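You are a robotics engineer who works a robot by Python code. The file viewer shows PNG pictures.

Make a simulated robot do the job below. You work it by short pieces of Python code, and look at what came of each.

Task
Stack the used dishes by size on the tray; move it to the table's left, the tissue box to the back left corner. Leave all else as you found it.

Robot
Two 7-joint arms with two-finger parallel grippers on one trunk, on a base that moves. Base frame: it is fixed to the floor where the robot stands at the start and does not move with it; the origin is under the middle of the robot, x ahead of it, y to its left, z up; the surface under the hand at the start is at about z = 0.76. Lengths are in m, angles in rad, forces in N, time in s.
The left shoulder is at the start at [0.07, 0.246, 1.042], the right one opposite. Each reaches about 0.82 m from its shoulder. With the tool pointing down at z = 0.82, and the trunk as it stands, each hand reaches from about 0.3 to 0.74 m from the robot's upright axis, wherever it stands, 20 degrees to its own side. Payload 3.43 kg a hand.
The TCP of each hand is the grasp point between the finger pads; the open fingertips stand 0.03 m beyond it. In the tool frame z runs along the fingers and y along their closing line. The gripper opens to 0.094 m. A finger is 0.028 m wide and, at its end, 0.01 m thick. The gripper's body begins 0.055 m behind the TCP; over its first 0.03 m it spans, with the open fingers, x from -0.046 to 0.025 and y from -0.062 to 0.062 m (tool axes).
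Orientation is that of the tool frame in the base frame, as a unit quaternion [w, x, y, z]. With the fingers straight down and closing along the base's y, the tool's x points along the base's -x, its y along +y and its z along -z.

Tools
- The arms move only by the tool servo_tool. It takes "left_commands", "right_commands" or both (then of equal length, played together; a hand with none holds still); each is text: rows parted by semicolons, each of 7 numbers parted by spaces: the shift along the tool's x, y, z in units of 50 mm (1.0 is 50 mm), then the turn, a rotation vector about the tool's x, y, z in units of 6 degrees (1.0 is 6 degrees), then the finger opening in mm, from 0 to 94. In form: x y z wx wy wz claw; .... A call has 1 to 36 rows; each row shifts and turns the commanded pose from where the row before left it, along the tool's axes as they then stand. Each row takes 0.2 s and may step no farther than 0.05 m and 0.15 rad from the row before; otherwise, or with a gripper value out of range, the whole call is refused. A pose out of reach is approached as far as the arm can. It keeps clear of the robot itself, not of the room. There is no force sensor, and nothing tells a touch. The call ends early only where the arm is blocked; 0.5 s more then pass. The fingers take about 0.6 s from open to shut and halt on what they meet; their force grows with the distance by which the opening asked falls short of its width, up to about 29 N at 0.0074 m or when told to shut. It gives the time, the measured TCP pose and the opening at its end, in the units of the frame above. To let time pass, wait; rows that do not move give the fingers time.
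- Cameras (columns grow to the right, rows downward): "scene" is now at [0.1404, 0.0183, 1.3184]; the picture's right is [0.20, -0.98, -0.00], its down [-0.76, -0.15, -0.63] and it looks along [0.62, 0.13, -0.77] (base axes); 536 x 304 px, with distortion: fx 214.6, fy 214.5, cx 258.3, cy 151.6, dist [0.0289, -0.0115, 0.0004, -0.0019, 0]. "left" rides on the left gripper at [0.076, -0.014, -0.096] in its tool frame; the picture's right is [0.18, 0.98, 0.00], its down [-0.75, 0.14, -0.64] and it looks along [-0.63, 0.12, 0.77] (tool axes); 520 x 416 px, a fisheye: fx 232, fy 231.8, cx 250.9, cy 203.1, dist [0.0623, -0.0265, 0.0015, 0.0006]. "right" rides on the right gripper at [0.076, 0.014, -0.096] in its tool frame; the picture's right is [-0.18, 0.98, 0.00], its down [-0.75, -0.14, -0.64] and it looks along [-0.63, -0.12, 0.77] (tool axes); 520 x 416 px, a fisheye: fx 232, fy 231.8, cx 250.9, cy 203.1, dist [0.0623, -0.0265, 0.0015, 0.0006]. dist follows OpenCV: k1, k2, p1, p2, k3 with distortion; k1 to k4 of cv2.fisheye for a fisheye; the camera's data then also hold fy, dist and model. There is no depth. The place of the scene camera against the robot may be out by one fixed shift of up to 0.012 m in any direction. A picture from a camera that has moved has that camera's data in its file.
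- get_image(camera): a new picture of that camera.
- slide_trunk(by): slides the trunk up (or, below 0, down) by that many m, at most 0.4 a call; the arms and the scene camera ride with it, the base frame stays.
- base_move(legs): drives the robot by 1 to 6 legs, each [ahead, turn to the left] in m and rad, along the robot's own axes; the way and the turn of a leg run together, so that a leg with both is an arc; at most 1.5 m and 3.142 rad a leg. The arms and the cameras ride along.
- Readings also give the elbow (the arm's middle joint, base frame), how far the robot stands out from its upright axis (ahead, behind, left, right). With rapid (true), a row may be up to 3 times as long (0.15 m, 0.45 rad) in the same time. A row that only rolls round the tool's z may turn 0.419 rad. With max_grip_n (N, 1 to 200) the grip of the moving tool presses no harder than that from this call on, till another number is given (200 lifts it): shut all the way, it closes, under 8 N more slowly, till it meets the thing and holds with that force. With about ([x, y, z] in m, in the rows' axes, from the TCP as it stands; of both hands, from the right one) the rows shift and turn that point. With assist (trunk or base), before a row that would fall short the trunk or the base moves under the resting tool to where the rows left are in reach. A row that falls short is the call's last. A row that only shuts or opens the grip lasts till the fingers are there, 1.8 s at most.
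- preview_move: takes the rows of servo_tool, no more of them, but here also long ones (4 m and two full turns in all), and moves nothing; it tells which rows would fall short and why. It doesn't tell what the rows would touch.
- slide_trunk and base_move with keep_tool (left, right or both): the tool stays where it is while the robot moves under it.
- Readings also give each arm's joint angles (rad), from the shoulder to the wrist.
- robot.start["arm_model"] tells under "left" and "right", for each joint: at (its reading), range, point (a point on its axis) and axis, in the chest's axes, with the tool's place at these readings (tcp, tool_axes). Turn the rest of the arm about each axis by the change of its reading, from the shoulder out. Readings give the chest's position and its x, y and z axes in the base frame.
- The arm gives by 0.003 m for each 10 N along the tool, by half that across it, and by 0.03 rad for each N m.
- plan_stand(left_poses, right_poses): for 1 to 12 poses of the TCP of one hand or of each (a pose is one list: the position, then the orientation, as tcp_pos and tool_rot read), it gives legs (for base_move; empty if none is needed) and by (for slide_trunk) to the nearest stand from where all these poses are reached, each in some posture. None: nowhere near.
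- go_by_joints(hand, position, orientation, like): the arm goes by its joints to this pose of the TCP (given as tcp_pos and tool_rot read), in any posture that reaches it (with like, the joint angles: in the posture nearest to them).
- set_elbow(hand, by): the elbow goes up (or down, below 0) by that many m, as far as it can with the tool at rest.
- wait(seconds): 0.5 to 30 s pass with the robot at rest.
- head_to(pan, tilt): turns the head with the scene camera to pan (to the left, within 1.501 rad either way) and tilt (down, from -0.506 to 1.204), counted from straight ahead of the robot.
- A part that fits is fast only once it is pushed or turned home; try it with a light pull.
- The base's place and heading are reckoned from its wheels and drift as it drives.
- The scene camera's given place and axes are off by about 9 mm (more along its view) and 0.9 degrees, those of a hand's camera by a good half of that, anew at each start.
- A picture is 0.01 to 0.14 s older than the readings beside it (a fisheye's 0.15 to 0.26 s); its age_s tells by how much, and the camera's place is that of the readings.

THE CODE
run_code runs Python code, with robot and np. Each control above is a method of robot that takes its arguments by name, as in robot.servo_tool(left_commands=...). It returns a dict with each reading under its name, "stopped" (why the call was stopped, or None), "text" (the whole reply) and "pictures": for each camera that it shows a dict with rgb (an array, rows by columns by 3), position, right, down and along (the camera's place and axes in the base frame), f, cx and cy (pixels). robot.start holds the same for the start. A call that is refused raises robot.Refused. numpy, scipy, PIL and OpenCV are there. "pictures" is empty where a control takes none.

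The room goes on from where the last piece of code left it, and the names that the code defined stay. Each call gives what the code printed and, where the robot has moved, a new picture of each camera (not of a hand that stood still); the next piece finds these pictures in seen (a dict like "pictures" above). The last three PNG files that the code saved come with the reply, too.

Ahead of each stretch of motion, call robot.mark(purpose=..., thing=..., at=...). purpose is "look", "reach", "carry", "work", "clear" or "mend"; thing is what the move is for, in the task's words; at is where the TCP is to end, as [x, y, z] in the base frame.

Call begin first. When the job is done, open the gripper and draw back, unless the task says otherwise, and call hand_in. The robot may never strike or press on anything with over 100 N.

Request:
begin()

```text
The code runs in /workdir/runs/start0.
clock: 0.0
left_tcp_pos: [0.5315, 0.2481, 0.9885]
left_tool_rot: [0.0, 0.0, 1.0, 0.0]
left_opening: 0.0941
left_joint angles: [2.717, 0.033, 0.021, 1.587, 0.333, -1.335, 0.4]
left_elbow: [0.2154, 0.2539, 1.2925]
right_tcp_pos: [0.5444, -0.1814, 1.0071]
right_tool_rot: [0.002, 0.002, 1.0, 0.0]
right_opening: 0.094
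right_joint angles: [2.337, 0.539, 0.922, 1.471, 1.67, 1.784, -3.011]
right_elbow: [0.2723, -0.3761, 1.2115]
trunk travel left (down, up): [-0.622, 0.218]
robot x, y, heading: [0.0031, 0.0037, 0.001]
stands out: [0.595, 0.272, 0.311, 0.455]
chest position: [-0.0003, -0.0, 1.042]
chest axes: [[1.0, 0.0, -0.0002], [0.0, 1.0, 0.0], [0.0002, 0.0, 1.0]]
head pan, tilt: [0.201, 0.885]
at 0 s; pictures: scene, right, left
```

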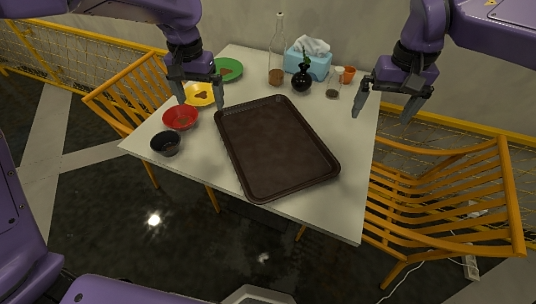

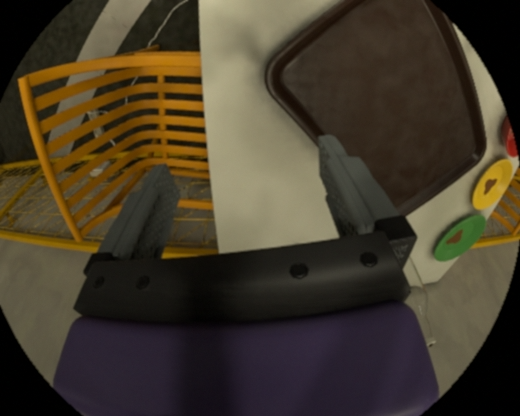

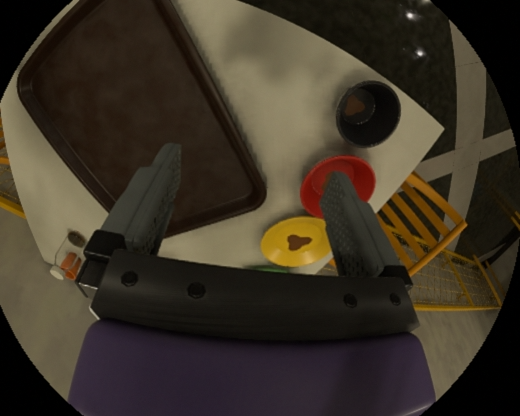

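```python
import cv2, json
from PIL import Image
st=robot.start
print(st.keys())
for k,v in st['pictures'].items():
    print(k,{a:(b if a!='rgb' else b.shape) for a,b in v.items()})
print(st['arm_model'])
def sv(p,name,s=3,box=None):
    im=p['rgb'] if isinstance(p,dict) else p
    if box: im=im[box[1]:box[3],box[0]:box[2]]
    Image.fromarray(cv2.resize(im,None,fx=s,fy=s,interpolation=cv2.INTER_CUBIC)).save(name)
sv(st['pictures']['scene'],'a.png',5,(100,0,400,260))
sv(st['pictures']['left'],'b.png',3)
sv(st['pictures']['right'],'c.png',3)
```

```text
dict_keys(['stopped', 'text', 'clock', 'left_tcp_pos', 'left_tool_rot', 'left_opening', 'left_joint angles', 'left_elbow', 'right_tcp_pos', 'right_tool_rot', 'right_opening', 'right_joint angles', 'right_elbow', 'trunk travel left (down, up)', 'robot x, y, heading', 'stands out', 'chest position', 'chest axes', 'head pan, tilt', 'pictures', 'arm_model'])
scene {'position': array([0.1404, 0.0183, 1.3184]), 'right': array([ 1.998e-01, -9.798e-01, -1.000e-04]), 'down': array([-0.7582, -0.1546, -0.6334]), 'along': array([ 0.6206,  0.1266, -0.7738]), 'f': 214.6, 'cx': 258.3, 'cy': 151.6, 'fy': 214.5, 'dist': array([ 0.0289, -0.0115,  0.0004, -0.0019,  0.    ]), 'model': 'radial', 'age_s': 0.04, 'rgb': (304, 536, 3)}
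right {'position': array([ 0.4682, -0.169 ,  1.1025]), 'right': array([1.856e-01, 9.826e-01, 3.000e-04]), 'down': array([ 0.7523, -0.1423,  0.6432]), 'along': array([ 0.6321, -0.1192, -0.7656]), 'f': 232.0, 'cx': 250.9, 'cy': 203.1, 'fy': 231.8, 'dist': array([ 0.0623, -0.0265,  0.0015,  0.0006]), 'model': 'fisheye', 'age_s': 0.238, 'rgb': (416, 520, 3)}
left {'position': array([0.455 , 0.2342, 1.0854]), 'right': array([-0.1831,  0.9831, -0.0013]), 'down': array([0.7532, 0.1411, 0.6424]), 'along': array([ 0.6318,  0.1167, -0.7664]), 'f': 232.0, 'cx': 250.9, 'cy': 203.1, 'fy': 231.8, 'dist': array([ 0.0623, -0.0265,  0.0015,  0.0006]), 'model': 'fisheye', 'age_s': 0.199, 'rgb': (416, 520, 3)}
{'left': {'at': [2.71748, 0.03281, 0.02129, 1.58616, 0.33318, -1.33588, 0.39985], 'range': [[-1.15192, 2.96706], [-0.40143, 2.56563], [-2.56563, 2.56563], [0.03491, 2.51327], [-2.86234, 2.86234], [-2.86234, 2.86234], [-3.00197, 3.00197]], 'point': [[0.0698, 0.1771, 0.0001], [0.0698, 0.2463, 0.0001], [0.1055, 0.2492, 0.0792], [0.2159, 0.2552, 0.2517], [0.3254, 0.2538, 0.2331], [0.5312, 0.2489, 0.1365], [0.5313, 0.2489, 0.0815]], 'axis': [[0.0, -1.0, 0.0], [-0.9115, 0.0, 0.4113], [-0.4111, -0.0329, -0.911], [0.0059, 0.9992, -0.0387], [-0.9051, 0.0218, 0.4245], [-0.3371, -0.7975, 0.5003], [-0.0002, 0.0002, 1.0]], 'slides': [False, False, False, False, False, False, False], 'tcp': [0.5313, 0.2488, -0.0535], 'tool_axes': [[-1.0, 0.0, -0.0002], [0.0, 1.0, -0.0002], [0.0002, -0.0002, -1.0]]}, 'right': {'at': [2.33752, 0.54018, 0.92206, 1.47096, 1.67115, 1.78285, -3.00982], 'range': [[-1.15192, 2.96706], [-0.40143, 2.56563], [-2.56563, 2.56563], [0.03491, 2.51327], [-2.86234, 2.86234], [-2.86234, 2.86234], [-3.00197, 3.00197]], 'point': [[0.0698, -0.1771, 0.0001], [0.0698, -0.2463, 0.0001],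 [0.1235, -0.2909, 0.0518], [0.2698, -0.3749, 0.1679], [0.3686, -0.3248, 0.1762], [0.5443, -0.1817, 0.1556], [0.5444, -0.1817, 0.1006]], 'axis': [[0.0, -1.0, 0.0], [0.6938, 0.0, -0.7201], [0.6176, -0.5142, 0.5951], [-0.3292, 0.5182, 0.7894], [0.7722, 0.6288, -0.0907], [-0.1105, 0.8589, -0.5], [0.0018, 0.0004, -1.0]], 'slides': [False, False, False, False, False, False, False], 'tcp': [0.5446, -0.1817, -0.0344], 'tool_axes': [[-1.0, 0.0028, -0.0018], [0.0028, 1.0, 0.0004], [0.0018, 0.0004, -1.0]]}}
at 0 s; pictures: a.png, b.png, c.png
```

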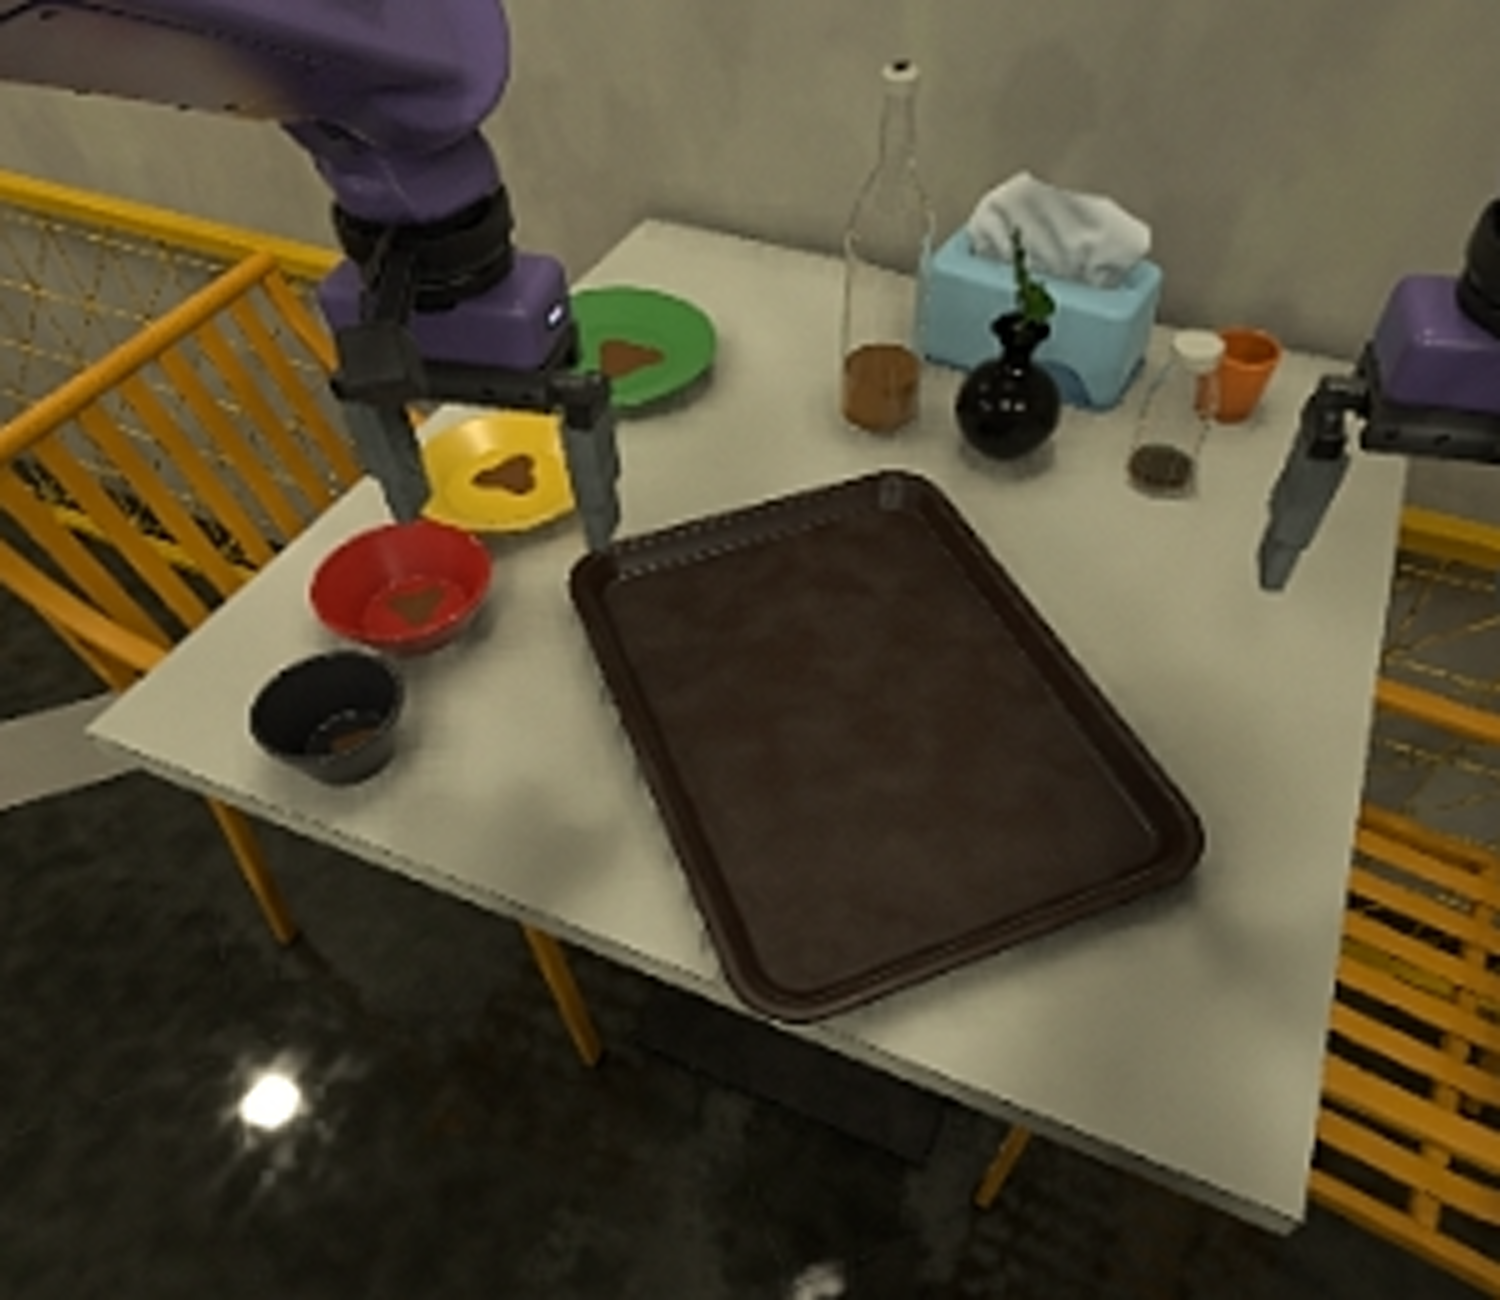

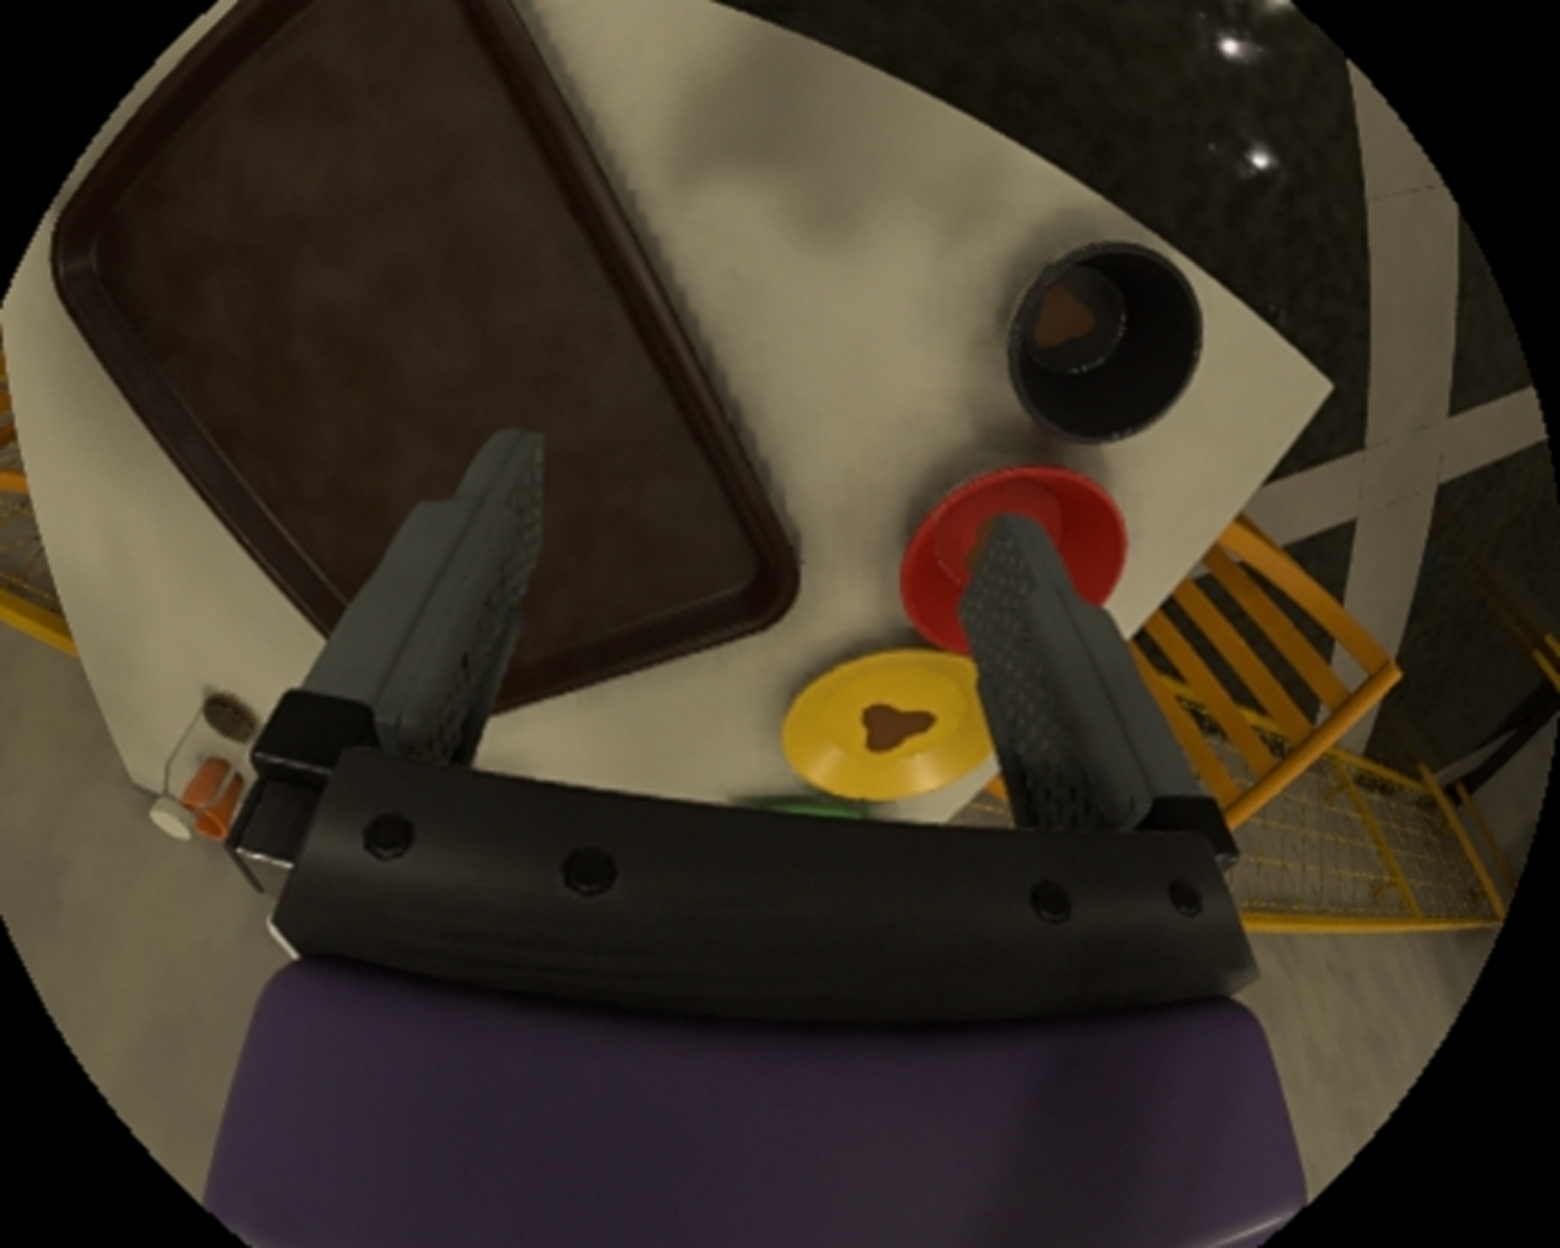

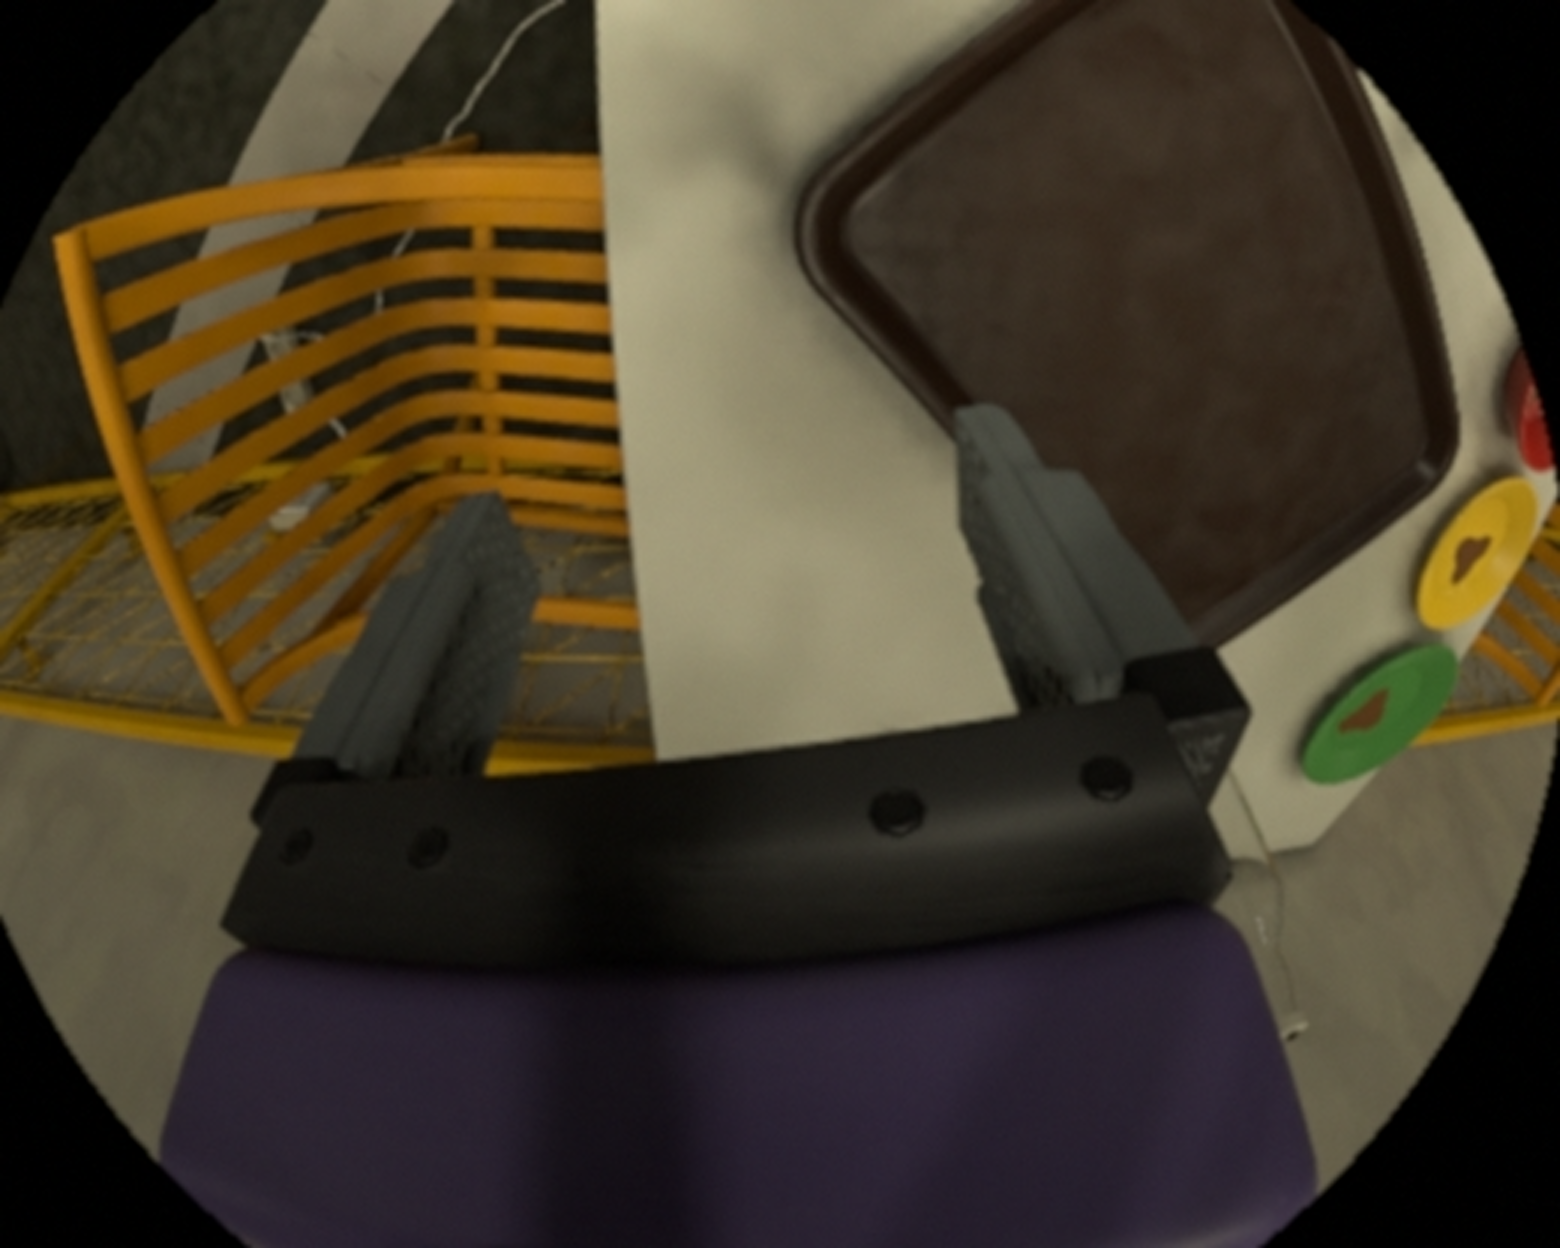

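```python
from scipy.spatial.transform import Rotation as Rot
from scipy.optimize import least_squares
np.set_printoptions(precision=4,suppress=True,linewidth=150)
def Rc(p): return np.array([p['right'],p['down'],p['along']])
def proj(p,X):
    X=np.asarray(X,float); sh=X.shape[:-1]
    c=(X.reshape(-1,3)-p['position'])@Rc(p).T
    d=p['dist']
    if p['model']=='fisheye':
        r=np.hypot(c[:,0],c[:,1])+1e-12; th=np.arctan2(r,c[:,2])
        td=th*(1+d[0]*th**2+d[1]*th**4+d[2]*th**6+d[3]*th**8)
        x=td*c[:,0]/r; y=td*c[:,1]/r
    else:
        a=c[:,0]/c[:,2]; b=c[:,1]/c[:,2]; r2=a*a+b*b
        k=1+d[0]*r2+d[1]*r2**2+d[4]*r2**3
        x=a*k+2*d[2]*a*b+d[3]*(r2+2*a*a); y=b*k+d[2]*(r2+2*b*b)+2*d[3]*a*b
        bad=(c[:,2]<0.02)|(r2>3.5); x[bad]=-9;y[bad]=-9
    return np.stack([p['f']*x+p['cx'],p['fy']*y+p['cy']],-1).reshape(*sh,2)
def ray(p,uv):
    uv=np.asarray(uv,float).reshape(-1,2); d=p['dist']
    x=(uv[:,0]-p['cx'])/p['f']; y=(uv[:,1]-p['cy'])/p['fy']
    if p['model']=='fisheye':
        td=np.hypot(x,y)+1e-12; th=td.copy()
        for i in range(30): th=td/(1+d[0]*th**2+d[1]*th**4+d[2]*th**6+d[3]*th**8)
        c=np.stack([np.sin(th)*x/td,np.sin(th)*y/td,np.cos(th)],-1)
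    else:
        K=np.array([[p['f'],0,p['cx']],[0,p['fy'],p['cy']],[0,0,1]])
        n=cv2.undistortPoints(uv.reshape(-1,1,2),K,np.array(d)).reshape(-1,2)
        c=np.c_[n,np.ones(len(n))]; c/=np.linalg.norm(c,axis=1)[:,None]
    return c@Rc(p)
def onz(p,uv,z):
    r=ray(p,uv); t=(z-p['position'][2])/r[:,2]
    return p['position']+r*t[:,None]
def tri(obs):
    A=np.zeros((3,3));b=np.zeros(3)
    for p,uv in obs:
        r=ray(p,uv)[0]; M=np.eye(3)-np.outer(r,r); A+=M; b+=M@p['position']
    X=np.linalg.solve(A,b)
    return X,[np.round(proj(p,X)-uv,1) for p,uv in obs]
def top(p,z,xr=(0.2,1.15),yr=(-0.3,0.7),s=1200,grid=0.05,gain=1.0):
    xs=np.arange(xr[1],xr[0],-1/s); ys=np.arange(yr[1],yr[0],-1/s)
    Y,X=np.meshgrid(ys,xs)
    uv=proj(p,np.stack([X,Y,np.full_like(X,z)],-1)).astype(np.float32)
    im=cv2.remap(p['rgb'],uv[...,0],uv[...,1],cv2.INTER_CUBIC)
    im=np.clip(255*(im/255.)**(1/gain),0,255).astype(np.uint8)
    if grid:
        ov=im.copy()
        for x in np.arange(np.ceil(xr[0]/grid)*grid,xr[1],grid):
            r=int(round((xr[1]-x)*s)); cv2.line(ov,(0,r),(im.shape[1],r),(0,255,255),1); cv2.putText(im,'%.2f'%x,(2,r-2),0,0.45,(255,255,255),1); cv2.putText(ov,'%.2f'%x,(2,r-2),0,0.45,(255,255,255),1)
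        for y in np.arange(np.ceil(yr[0]/grid)*grid,yr[1],grid):
            c=int(round((yr[1]-y)*s)); cv2.line(ov,(c,0),(c,im.shape[0]),(0,255,255),1); cv2.putText(im,'%.2f'%y,(c+2,12),0,0.45,(255,255,255),1); cv2.putText(ov,'%.2f'%y,(c+2,12),0,0.45,(255,255,255),1)
        im=cv2.addWeighted(im,0.75,ov,0.25,0)
    return im
S0,L0,R0=[st['pictures'][k] for k in('scene','left','right')]
for n,p in zip('abc',(S0,L0,R0)): Image.fromarray(top(p,0.76)).save(n+'.png')
f=lambda u,v:((u+.5)/5-.5+100,(v+.5)/5-.5)
g=lambda u,v:((u+.5)/3-.5,(v+.5)/3-.5)
print('FL corner',tri([(S0,f(88,732)),(L0,g(1334,386))]))
print('yellow stain',tri([(S0,f(508,476)),(L0,g(893,724)),(R0,g(1469,557))]))
print('green stain',tri([(S0,f(627,358)),(R0,g(1367,713))]))
print('BL corner',tri([(S0,f(648,219)),(R0,g(1312,846))]))
print('bottle top',tri([(S0,f(900,68)),(R0,g(1292,1030))]))
print('shaker top',tri([(S0,f(1197,345)),(L0,g(170,820))]))
for n,uv in dict(FL=(88,732),FR=(1303,1215),BL=(648,219),BR=(1418,362)).items(): print(n,onz(S0,f(*uv),0.76))
```

```text
FL corner (array([0.4845, 0.5348, 0.8088]), [array([-0.2, -0.2]), array([-0.4, -0.3])])
yellow stain (array([0.8057, 0.3946, 0.7733]), [array([-0.5,  3.7]), array([-1.8,  3. ]), array([1.4, 3. ])])
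green stain (array([0.9898, 0.3462, 0.7808]), [array([0.1, 2.9]), array([1.2, 4. ])])
BL corner (array([1.2727, 0.4106, 0.7763]), [array([-0.2,  2.1]), array([0.4, 2.6])])
bottle top (array([0.9815, 0.1171, 1.035 ]), [array([-1. ,  2.5]), array([-0.5,  3.6])])
shaker top (array([ 0.9089, -0.1248,  0.8929]), [array([-0.4,  3.4]), array([-0.4,  5. ])])
FL [[0.517  0.5832 0.76  ]]
FR [[ 0.3529 -0.1967  0.76  ]]
BL [[1.3315 0.4287 0.76  ]]
BR [[ 1.1889 -0.377   0.76  ]]
at 0 s; pictures: a.png, b.png, c.png
```

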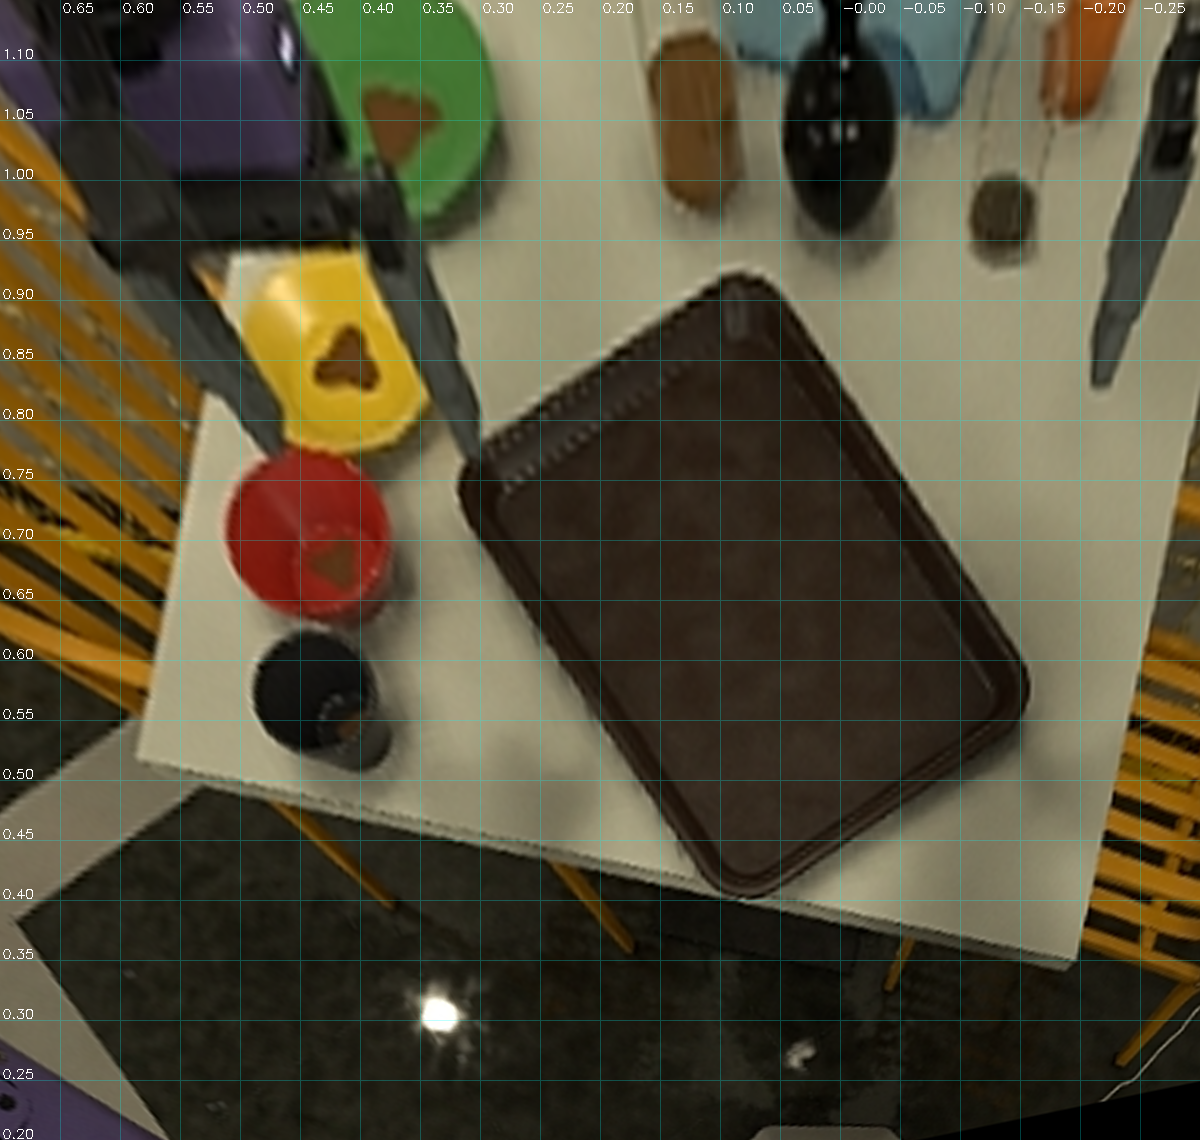

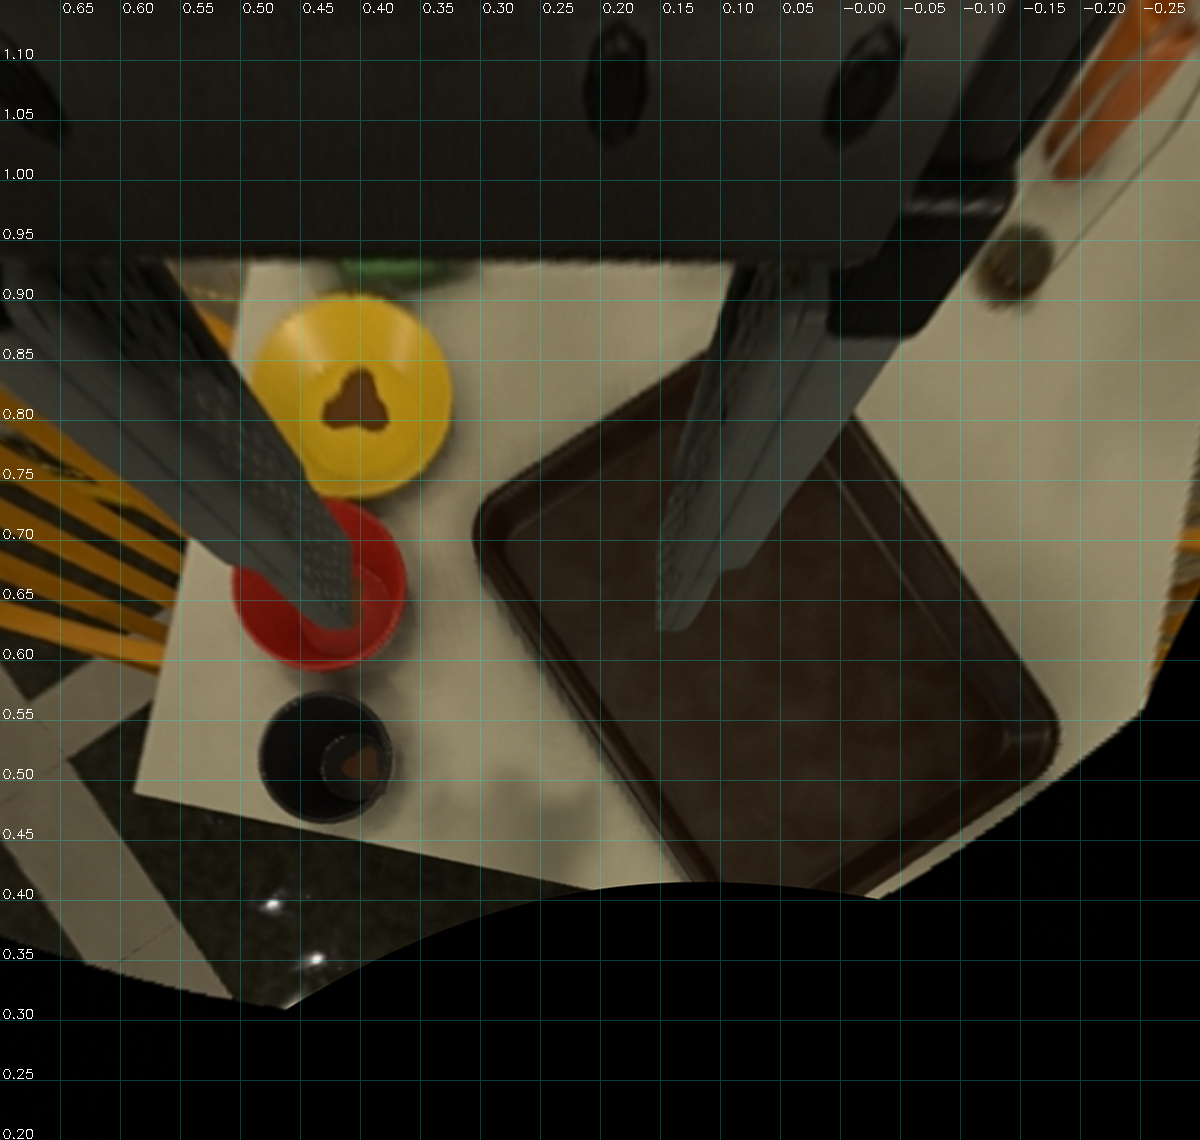

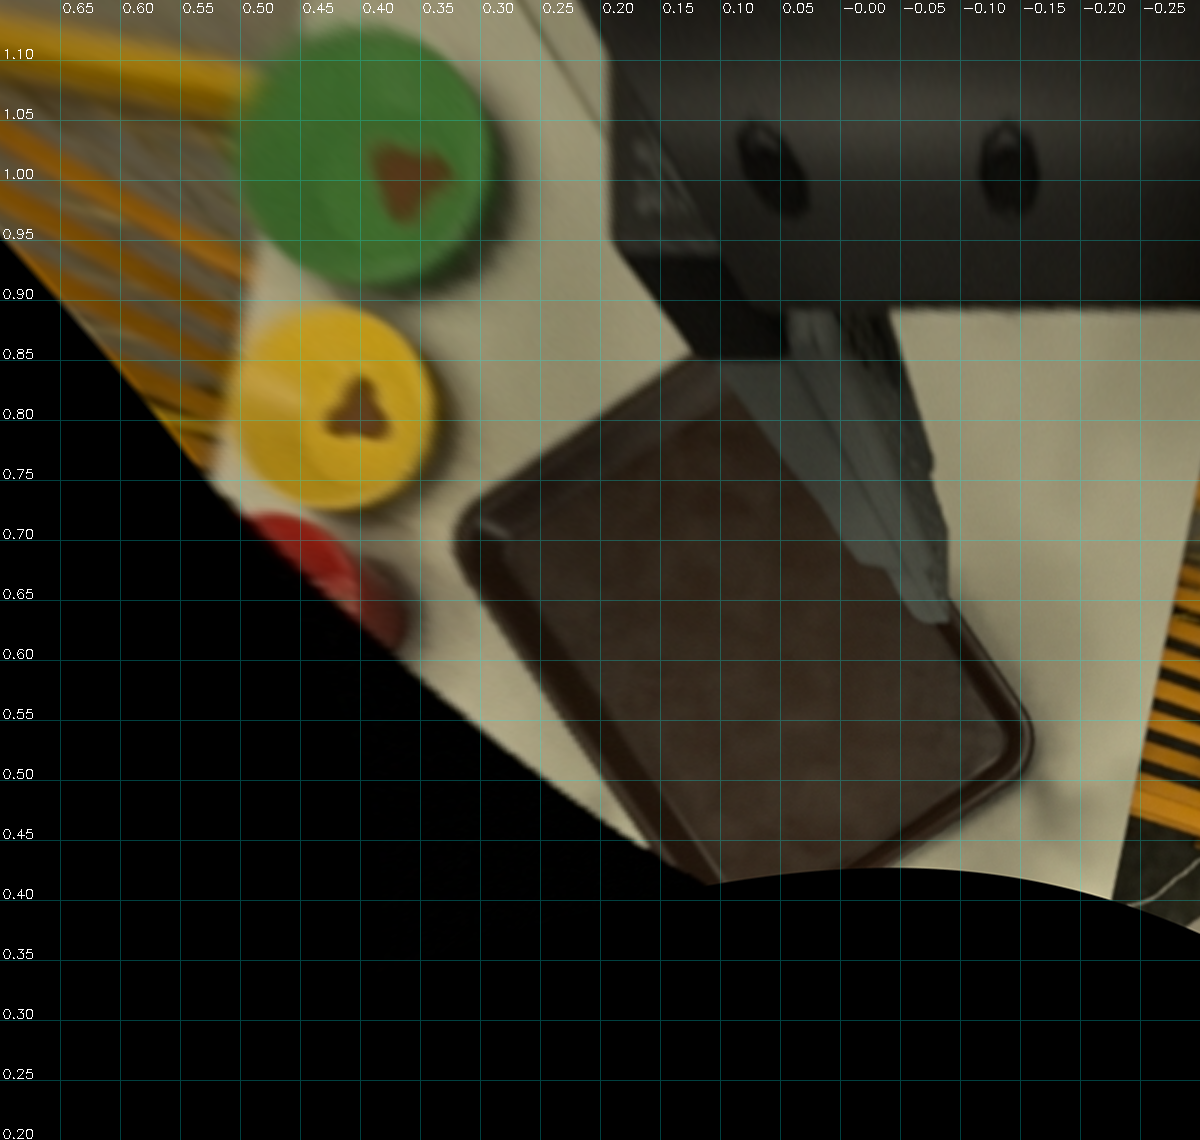

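```python
def crop(p,box,s=8,gain=1.3,pts=None,step=10,lines=None):
    im=p['rgb'][box[1]:box[3],box[0]:box[2]]
    im=cv2.resize(im,None,fx=s,fy=s,interpolation=cv2.INTER_CUBIC)
    im=np.clip(255*(im/255.)**(1/gain),0,255).astype(np.uint8)
    T=lambda u,v:(int(round((u-box[0]+.5)*s-.5)),int(round((v-box[1]+.5)*s-.5)))
    for u in range(-(-box[0]//step)*step,box[2],step):
        c=T(u,0)[0]; cv2.line(im,(c,0),(c,8),(255,255,255),1); cv2.putText(im,str(u),(c-12,22),0,0.4,(255,255,255),1)
        for v in range(-(-box[1]//step)*step,box[3],step): cv2.circle(im,T(u,v),1,(0,255,255),-1)
    for v in range(-(-box[1]//step)*step,box[3],step):
        r=T(0,v)[1]; cv2.line(im,(0,r),(8,r),(255,255,255),1); cv2.putText(im,str(v),(10,r+4),0,0.4,(255,255,255),1)
    if pts is not None:
        for u,v in np.asarray(pts).reshape(-1,2): cv2.circle(im,T(u,v),2,(255,0,255),-1)
    if lines is not None:
        for l in lines: cv2.polylines(im,[np.array([T(u,v) for u,v in l],np.int32)],False,(255,0,255),1,cv2.LINE_AA)
    return im
def save(im,n): Image.fromarray(im).save(n)
save(crop(S0,(255,0,395,125),10),'a.png')
save(crop(S0,(110,35,260,170),10),'b.png')
save(crop(L0,(250,60,460,290),6,1.6),'c.png')
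```

```text
at 0 s; pictures: a.png, b.png, c.png
```

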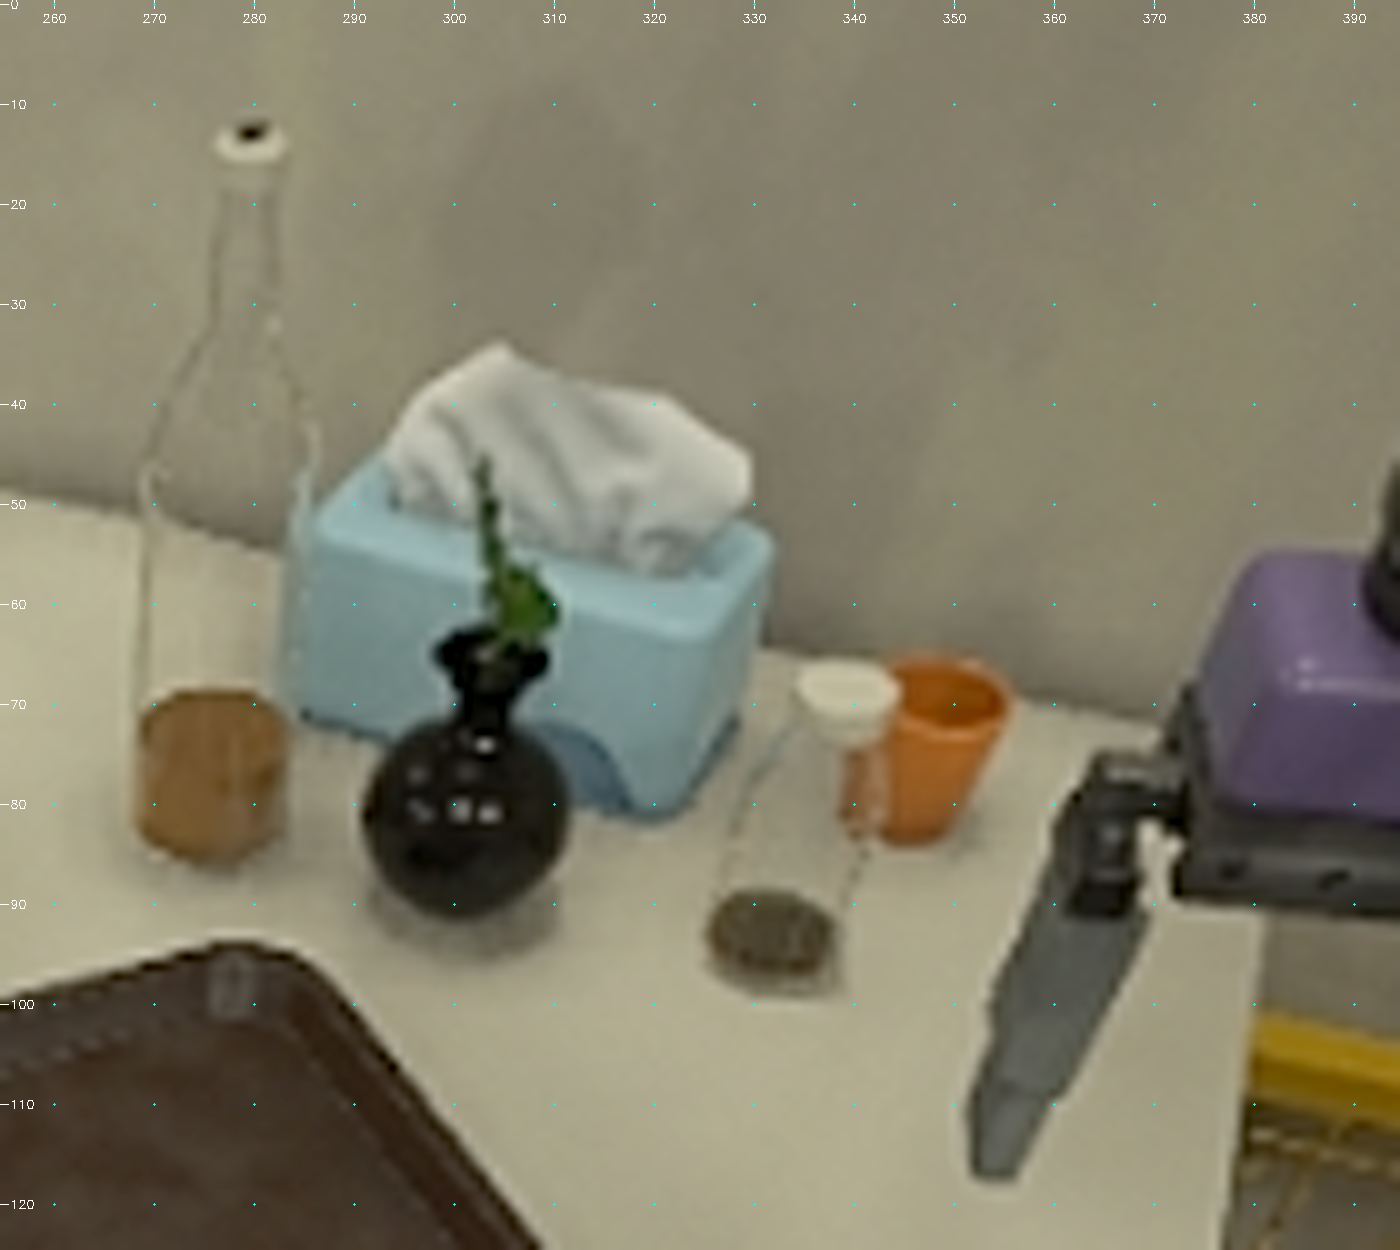

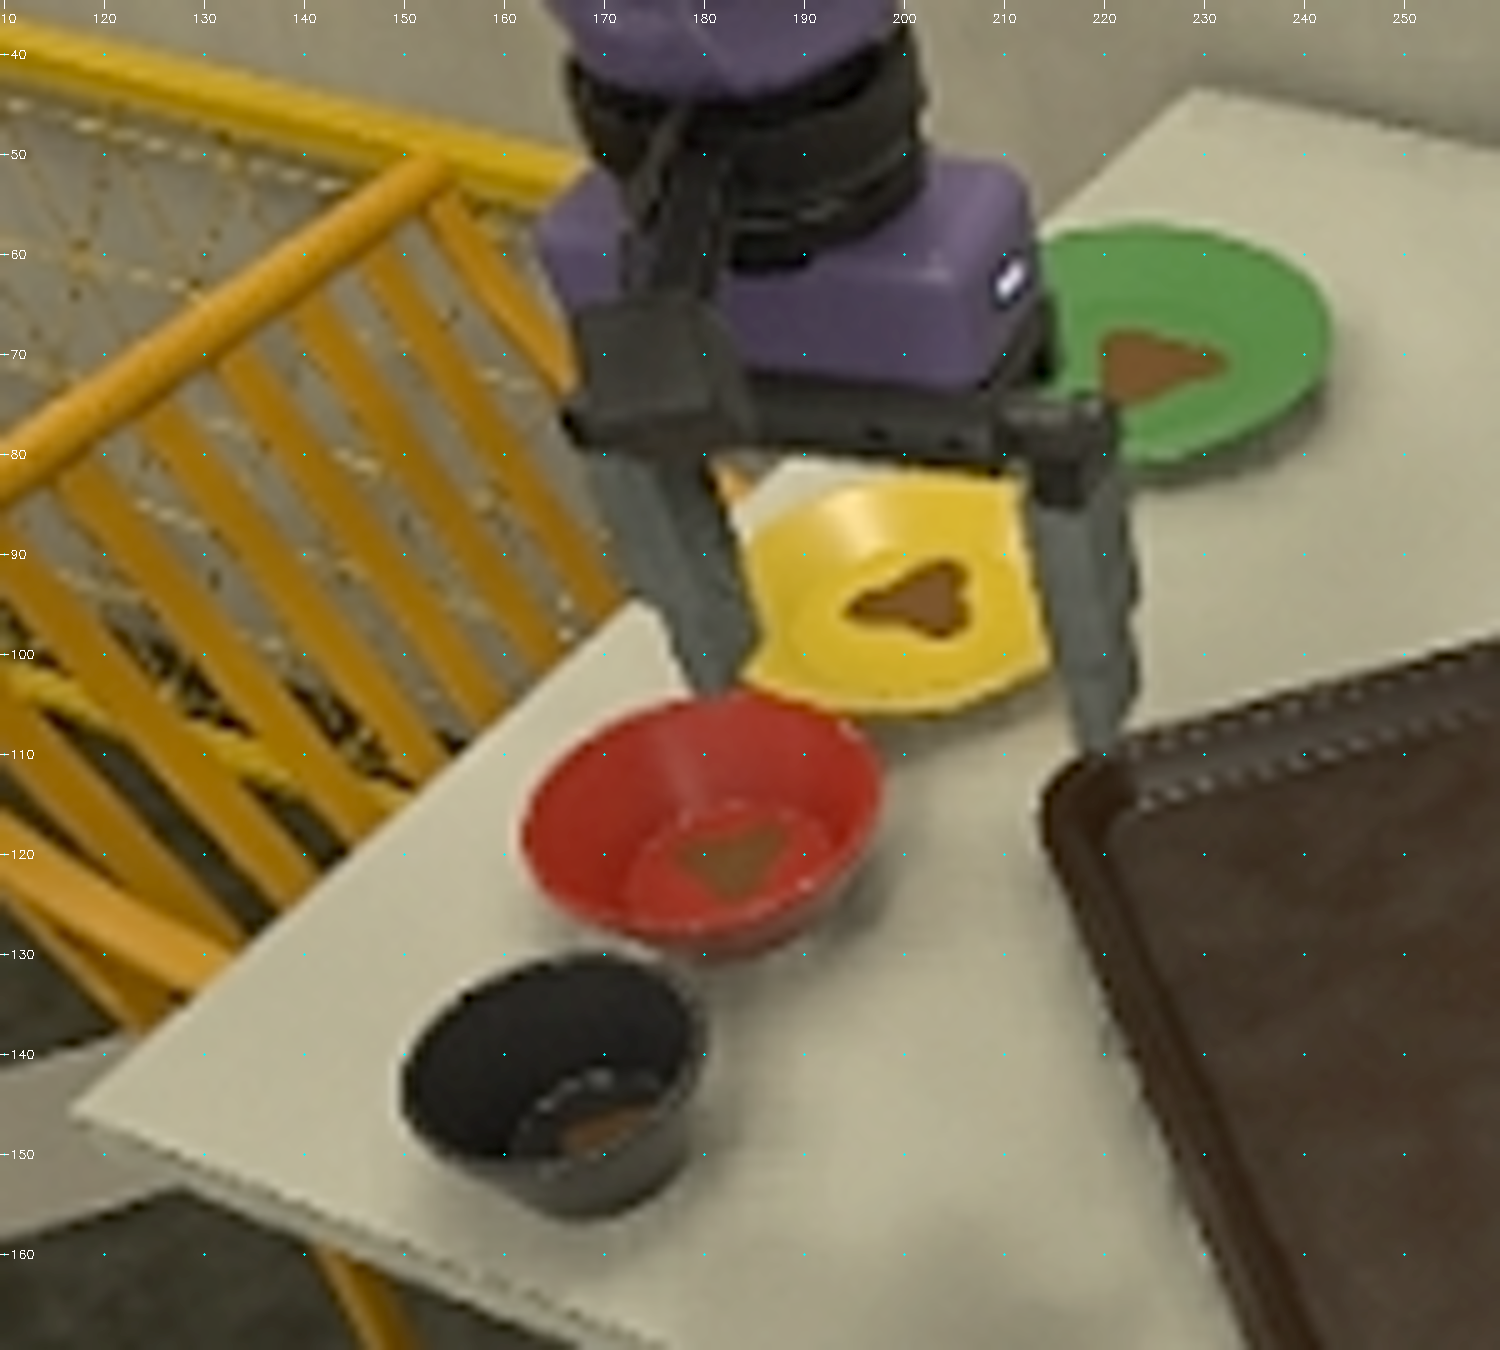

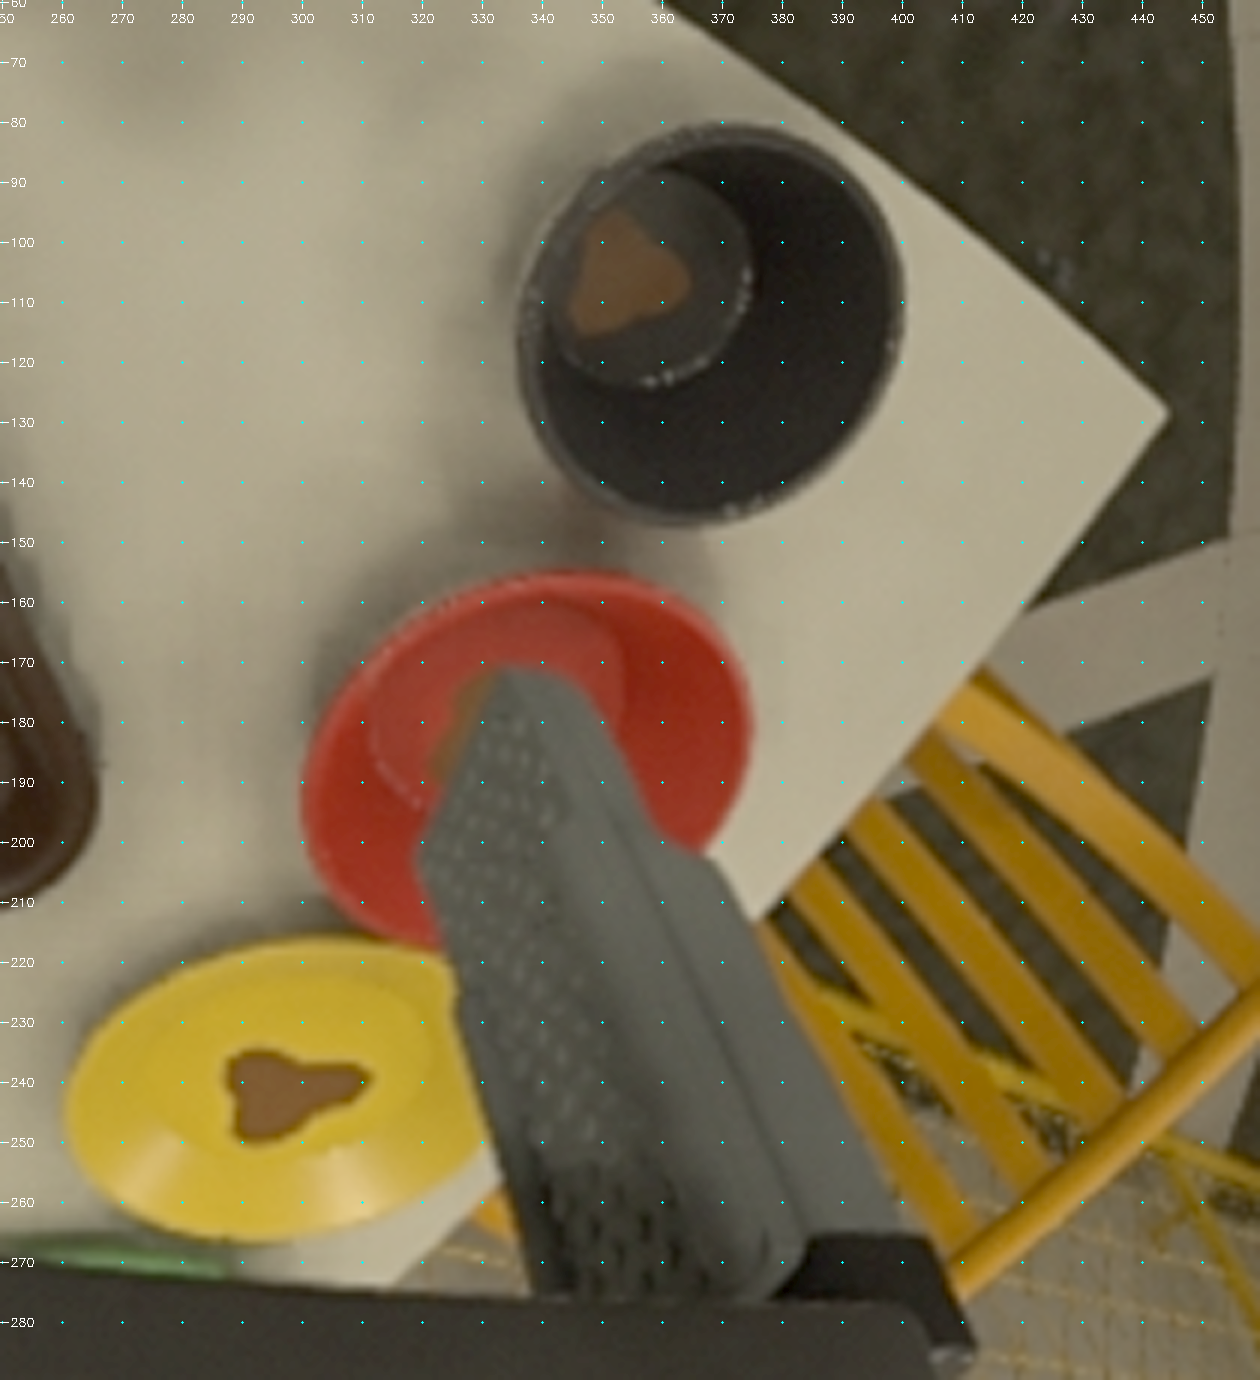

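```python
from scipy.ndimage import map_coordinates, gaussian_filter
def quatR(q): return Rot.from_quat([q[1],q[2],q[3],q[0]]).as_matrix()
def Rquat(R):
    q=Rot.from_matrix(R).as_quat(); return [float(q[3]),float(q[0]),float(q[1]),float(q[2])]
def corr(p,d):
    R=Rc(p); q=dict(p)
    q['position']=p['position']+R.T@np.asarray(d[:3])
    R2=Rot.from_rotvec(d[3:6]).as_matrix().T@R
    q['right'],q['down'],q['along']=R2
    return q
def stain(p,c,rad,bgpt):
    im=p['rgb'].astype(float); u0,v0=int(c[0]),int(c[1])
    fg=im[v0,u0]; bg=im[int(bgpt[1]),int(bgpt[0])]
    sub=im[v0-rad[1]:v0+rad[1]+1,u0-rad[0]:u0+rad[0]+1]
    w=((sub-bg)@(fg-bg))/((fg-bg)@(fg-bg)); w=np.clip((w-0.3)/0.4,0,1)
    from scipy.ndimage import label
    lb,_=label(w>0); w=w*(lb==lb[rad[1],rad[0]])
    V,U=np.mgrid[v0-rad[1]:v0+rad[1]+1,u0-rad[0]:u0+rad[0]+1]
    return np.array([(w*U).sum(),(w*V).sum()])/w.sum()
ys=[stain(S0,(202,95),(9,6),(202,101)),stain(L0,(296,241),(16,11),(296,229)),stain(R0,(489,185),(9,11),(497,190))]
gs=[stain(S0,(225,71),(8,5),(230,64)),stain(R0,(456,237),(11,9),(468,232))]
print(ys,gs)
save(crop(R0,(380,140,520,360),7,1.5),'a.png')
save(crop(S0,(340,60,440,260),7,1.5),'b.png')
save(np.vstack([crop(L0,(140,130,380,210),6,1.5),crop(R0,(130,120,370,200),6,1.5)]),'c.png')
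```

```text
[array([201.403,  94.732]), array([297.2674, 241.6029]), array([489.099 , 184.8645])] [array([223.8426,  71.7301]), array([454.8828, 237.5593])]
at 0 s; pictures: a.png, b.png, c.png
```

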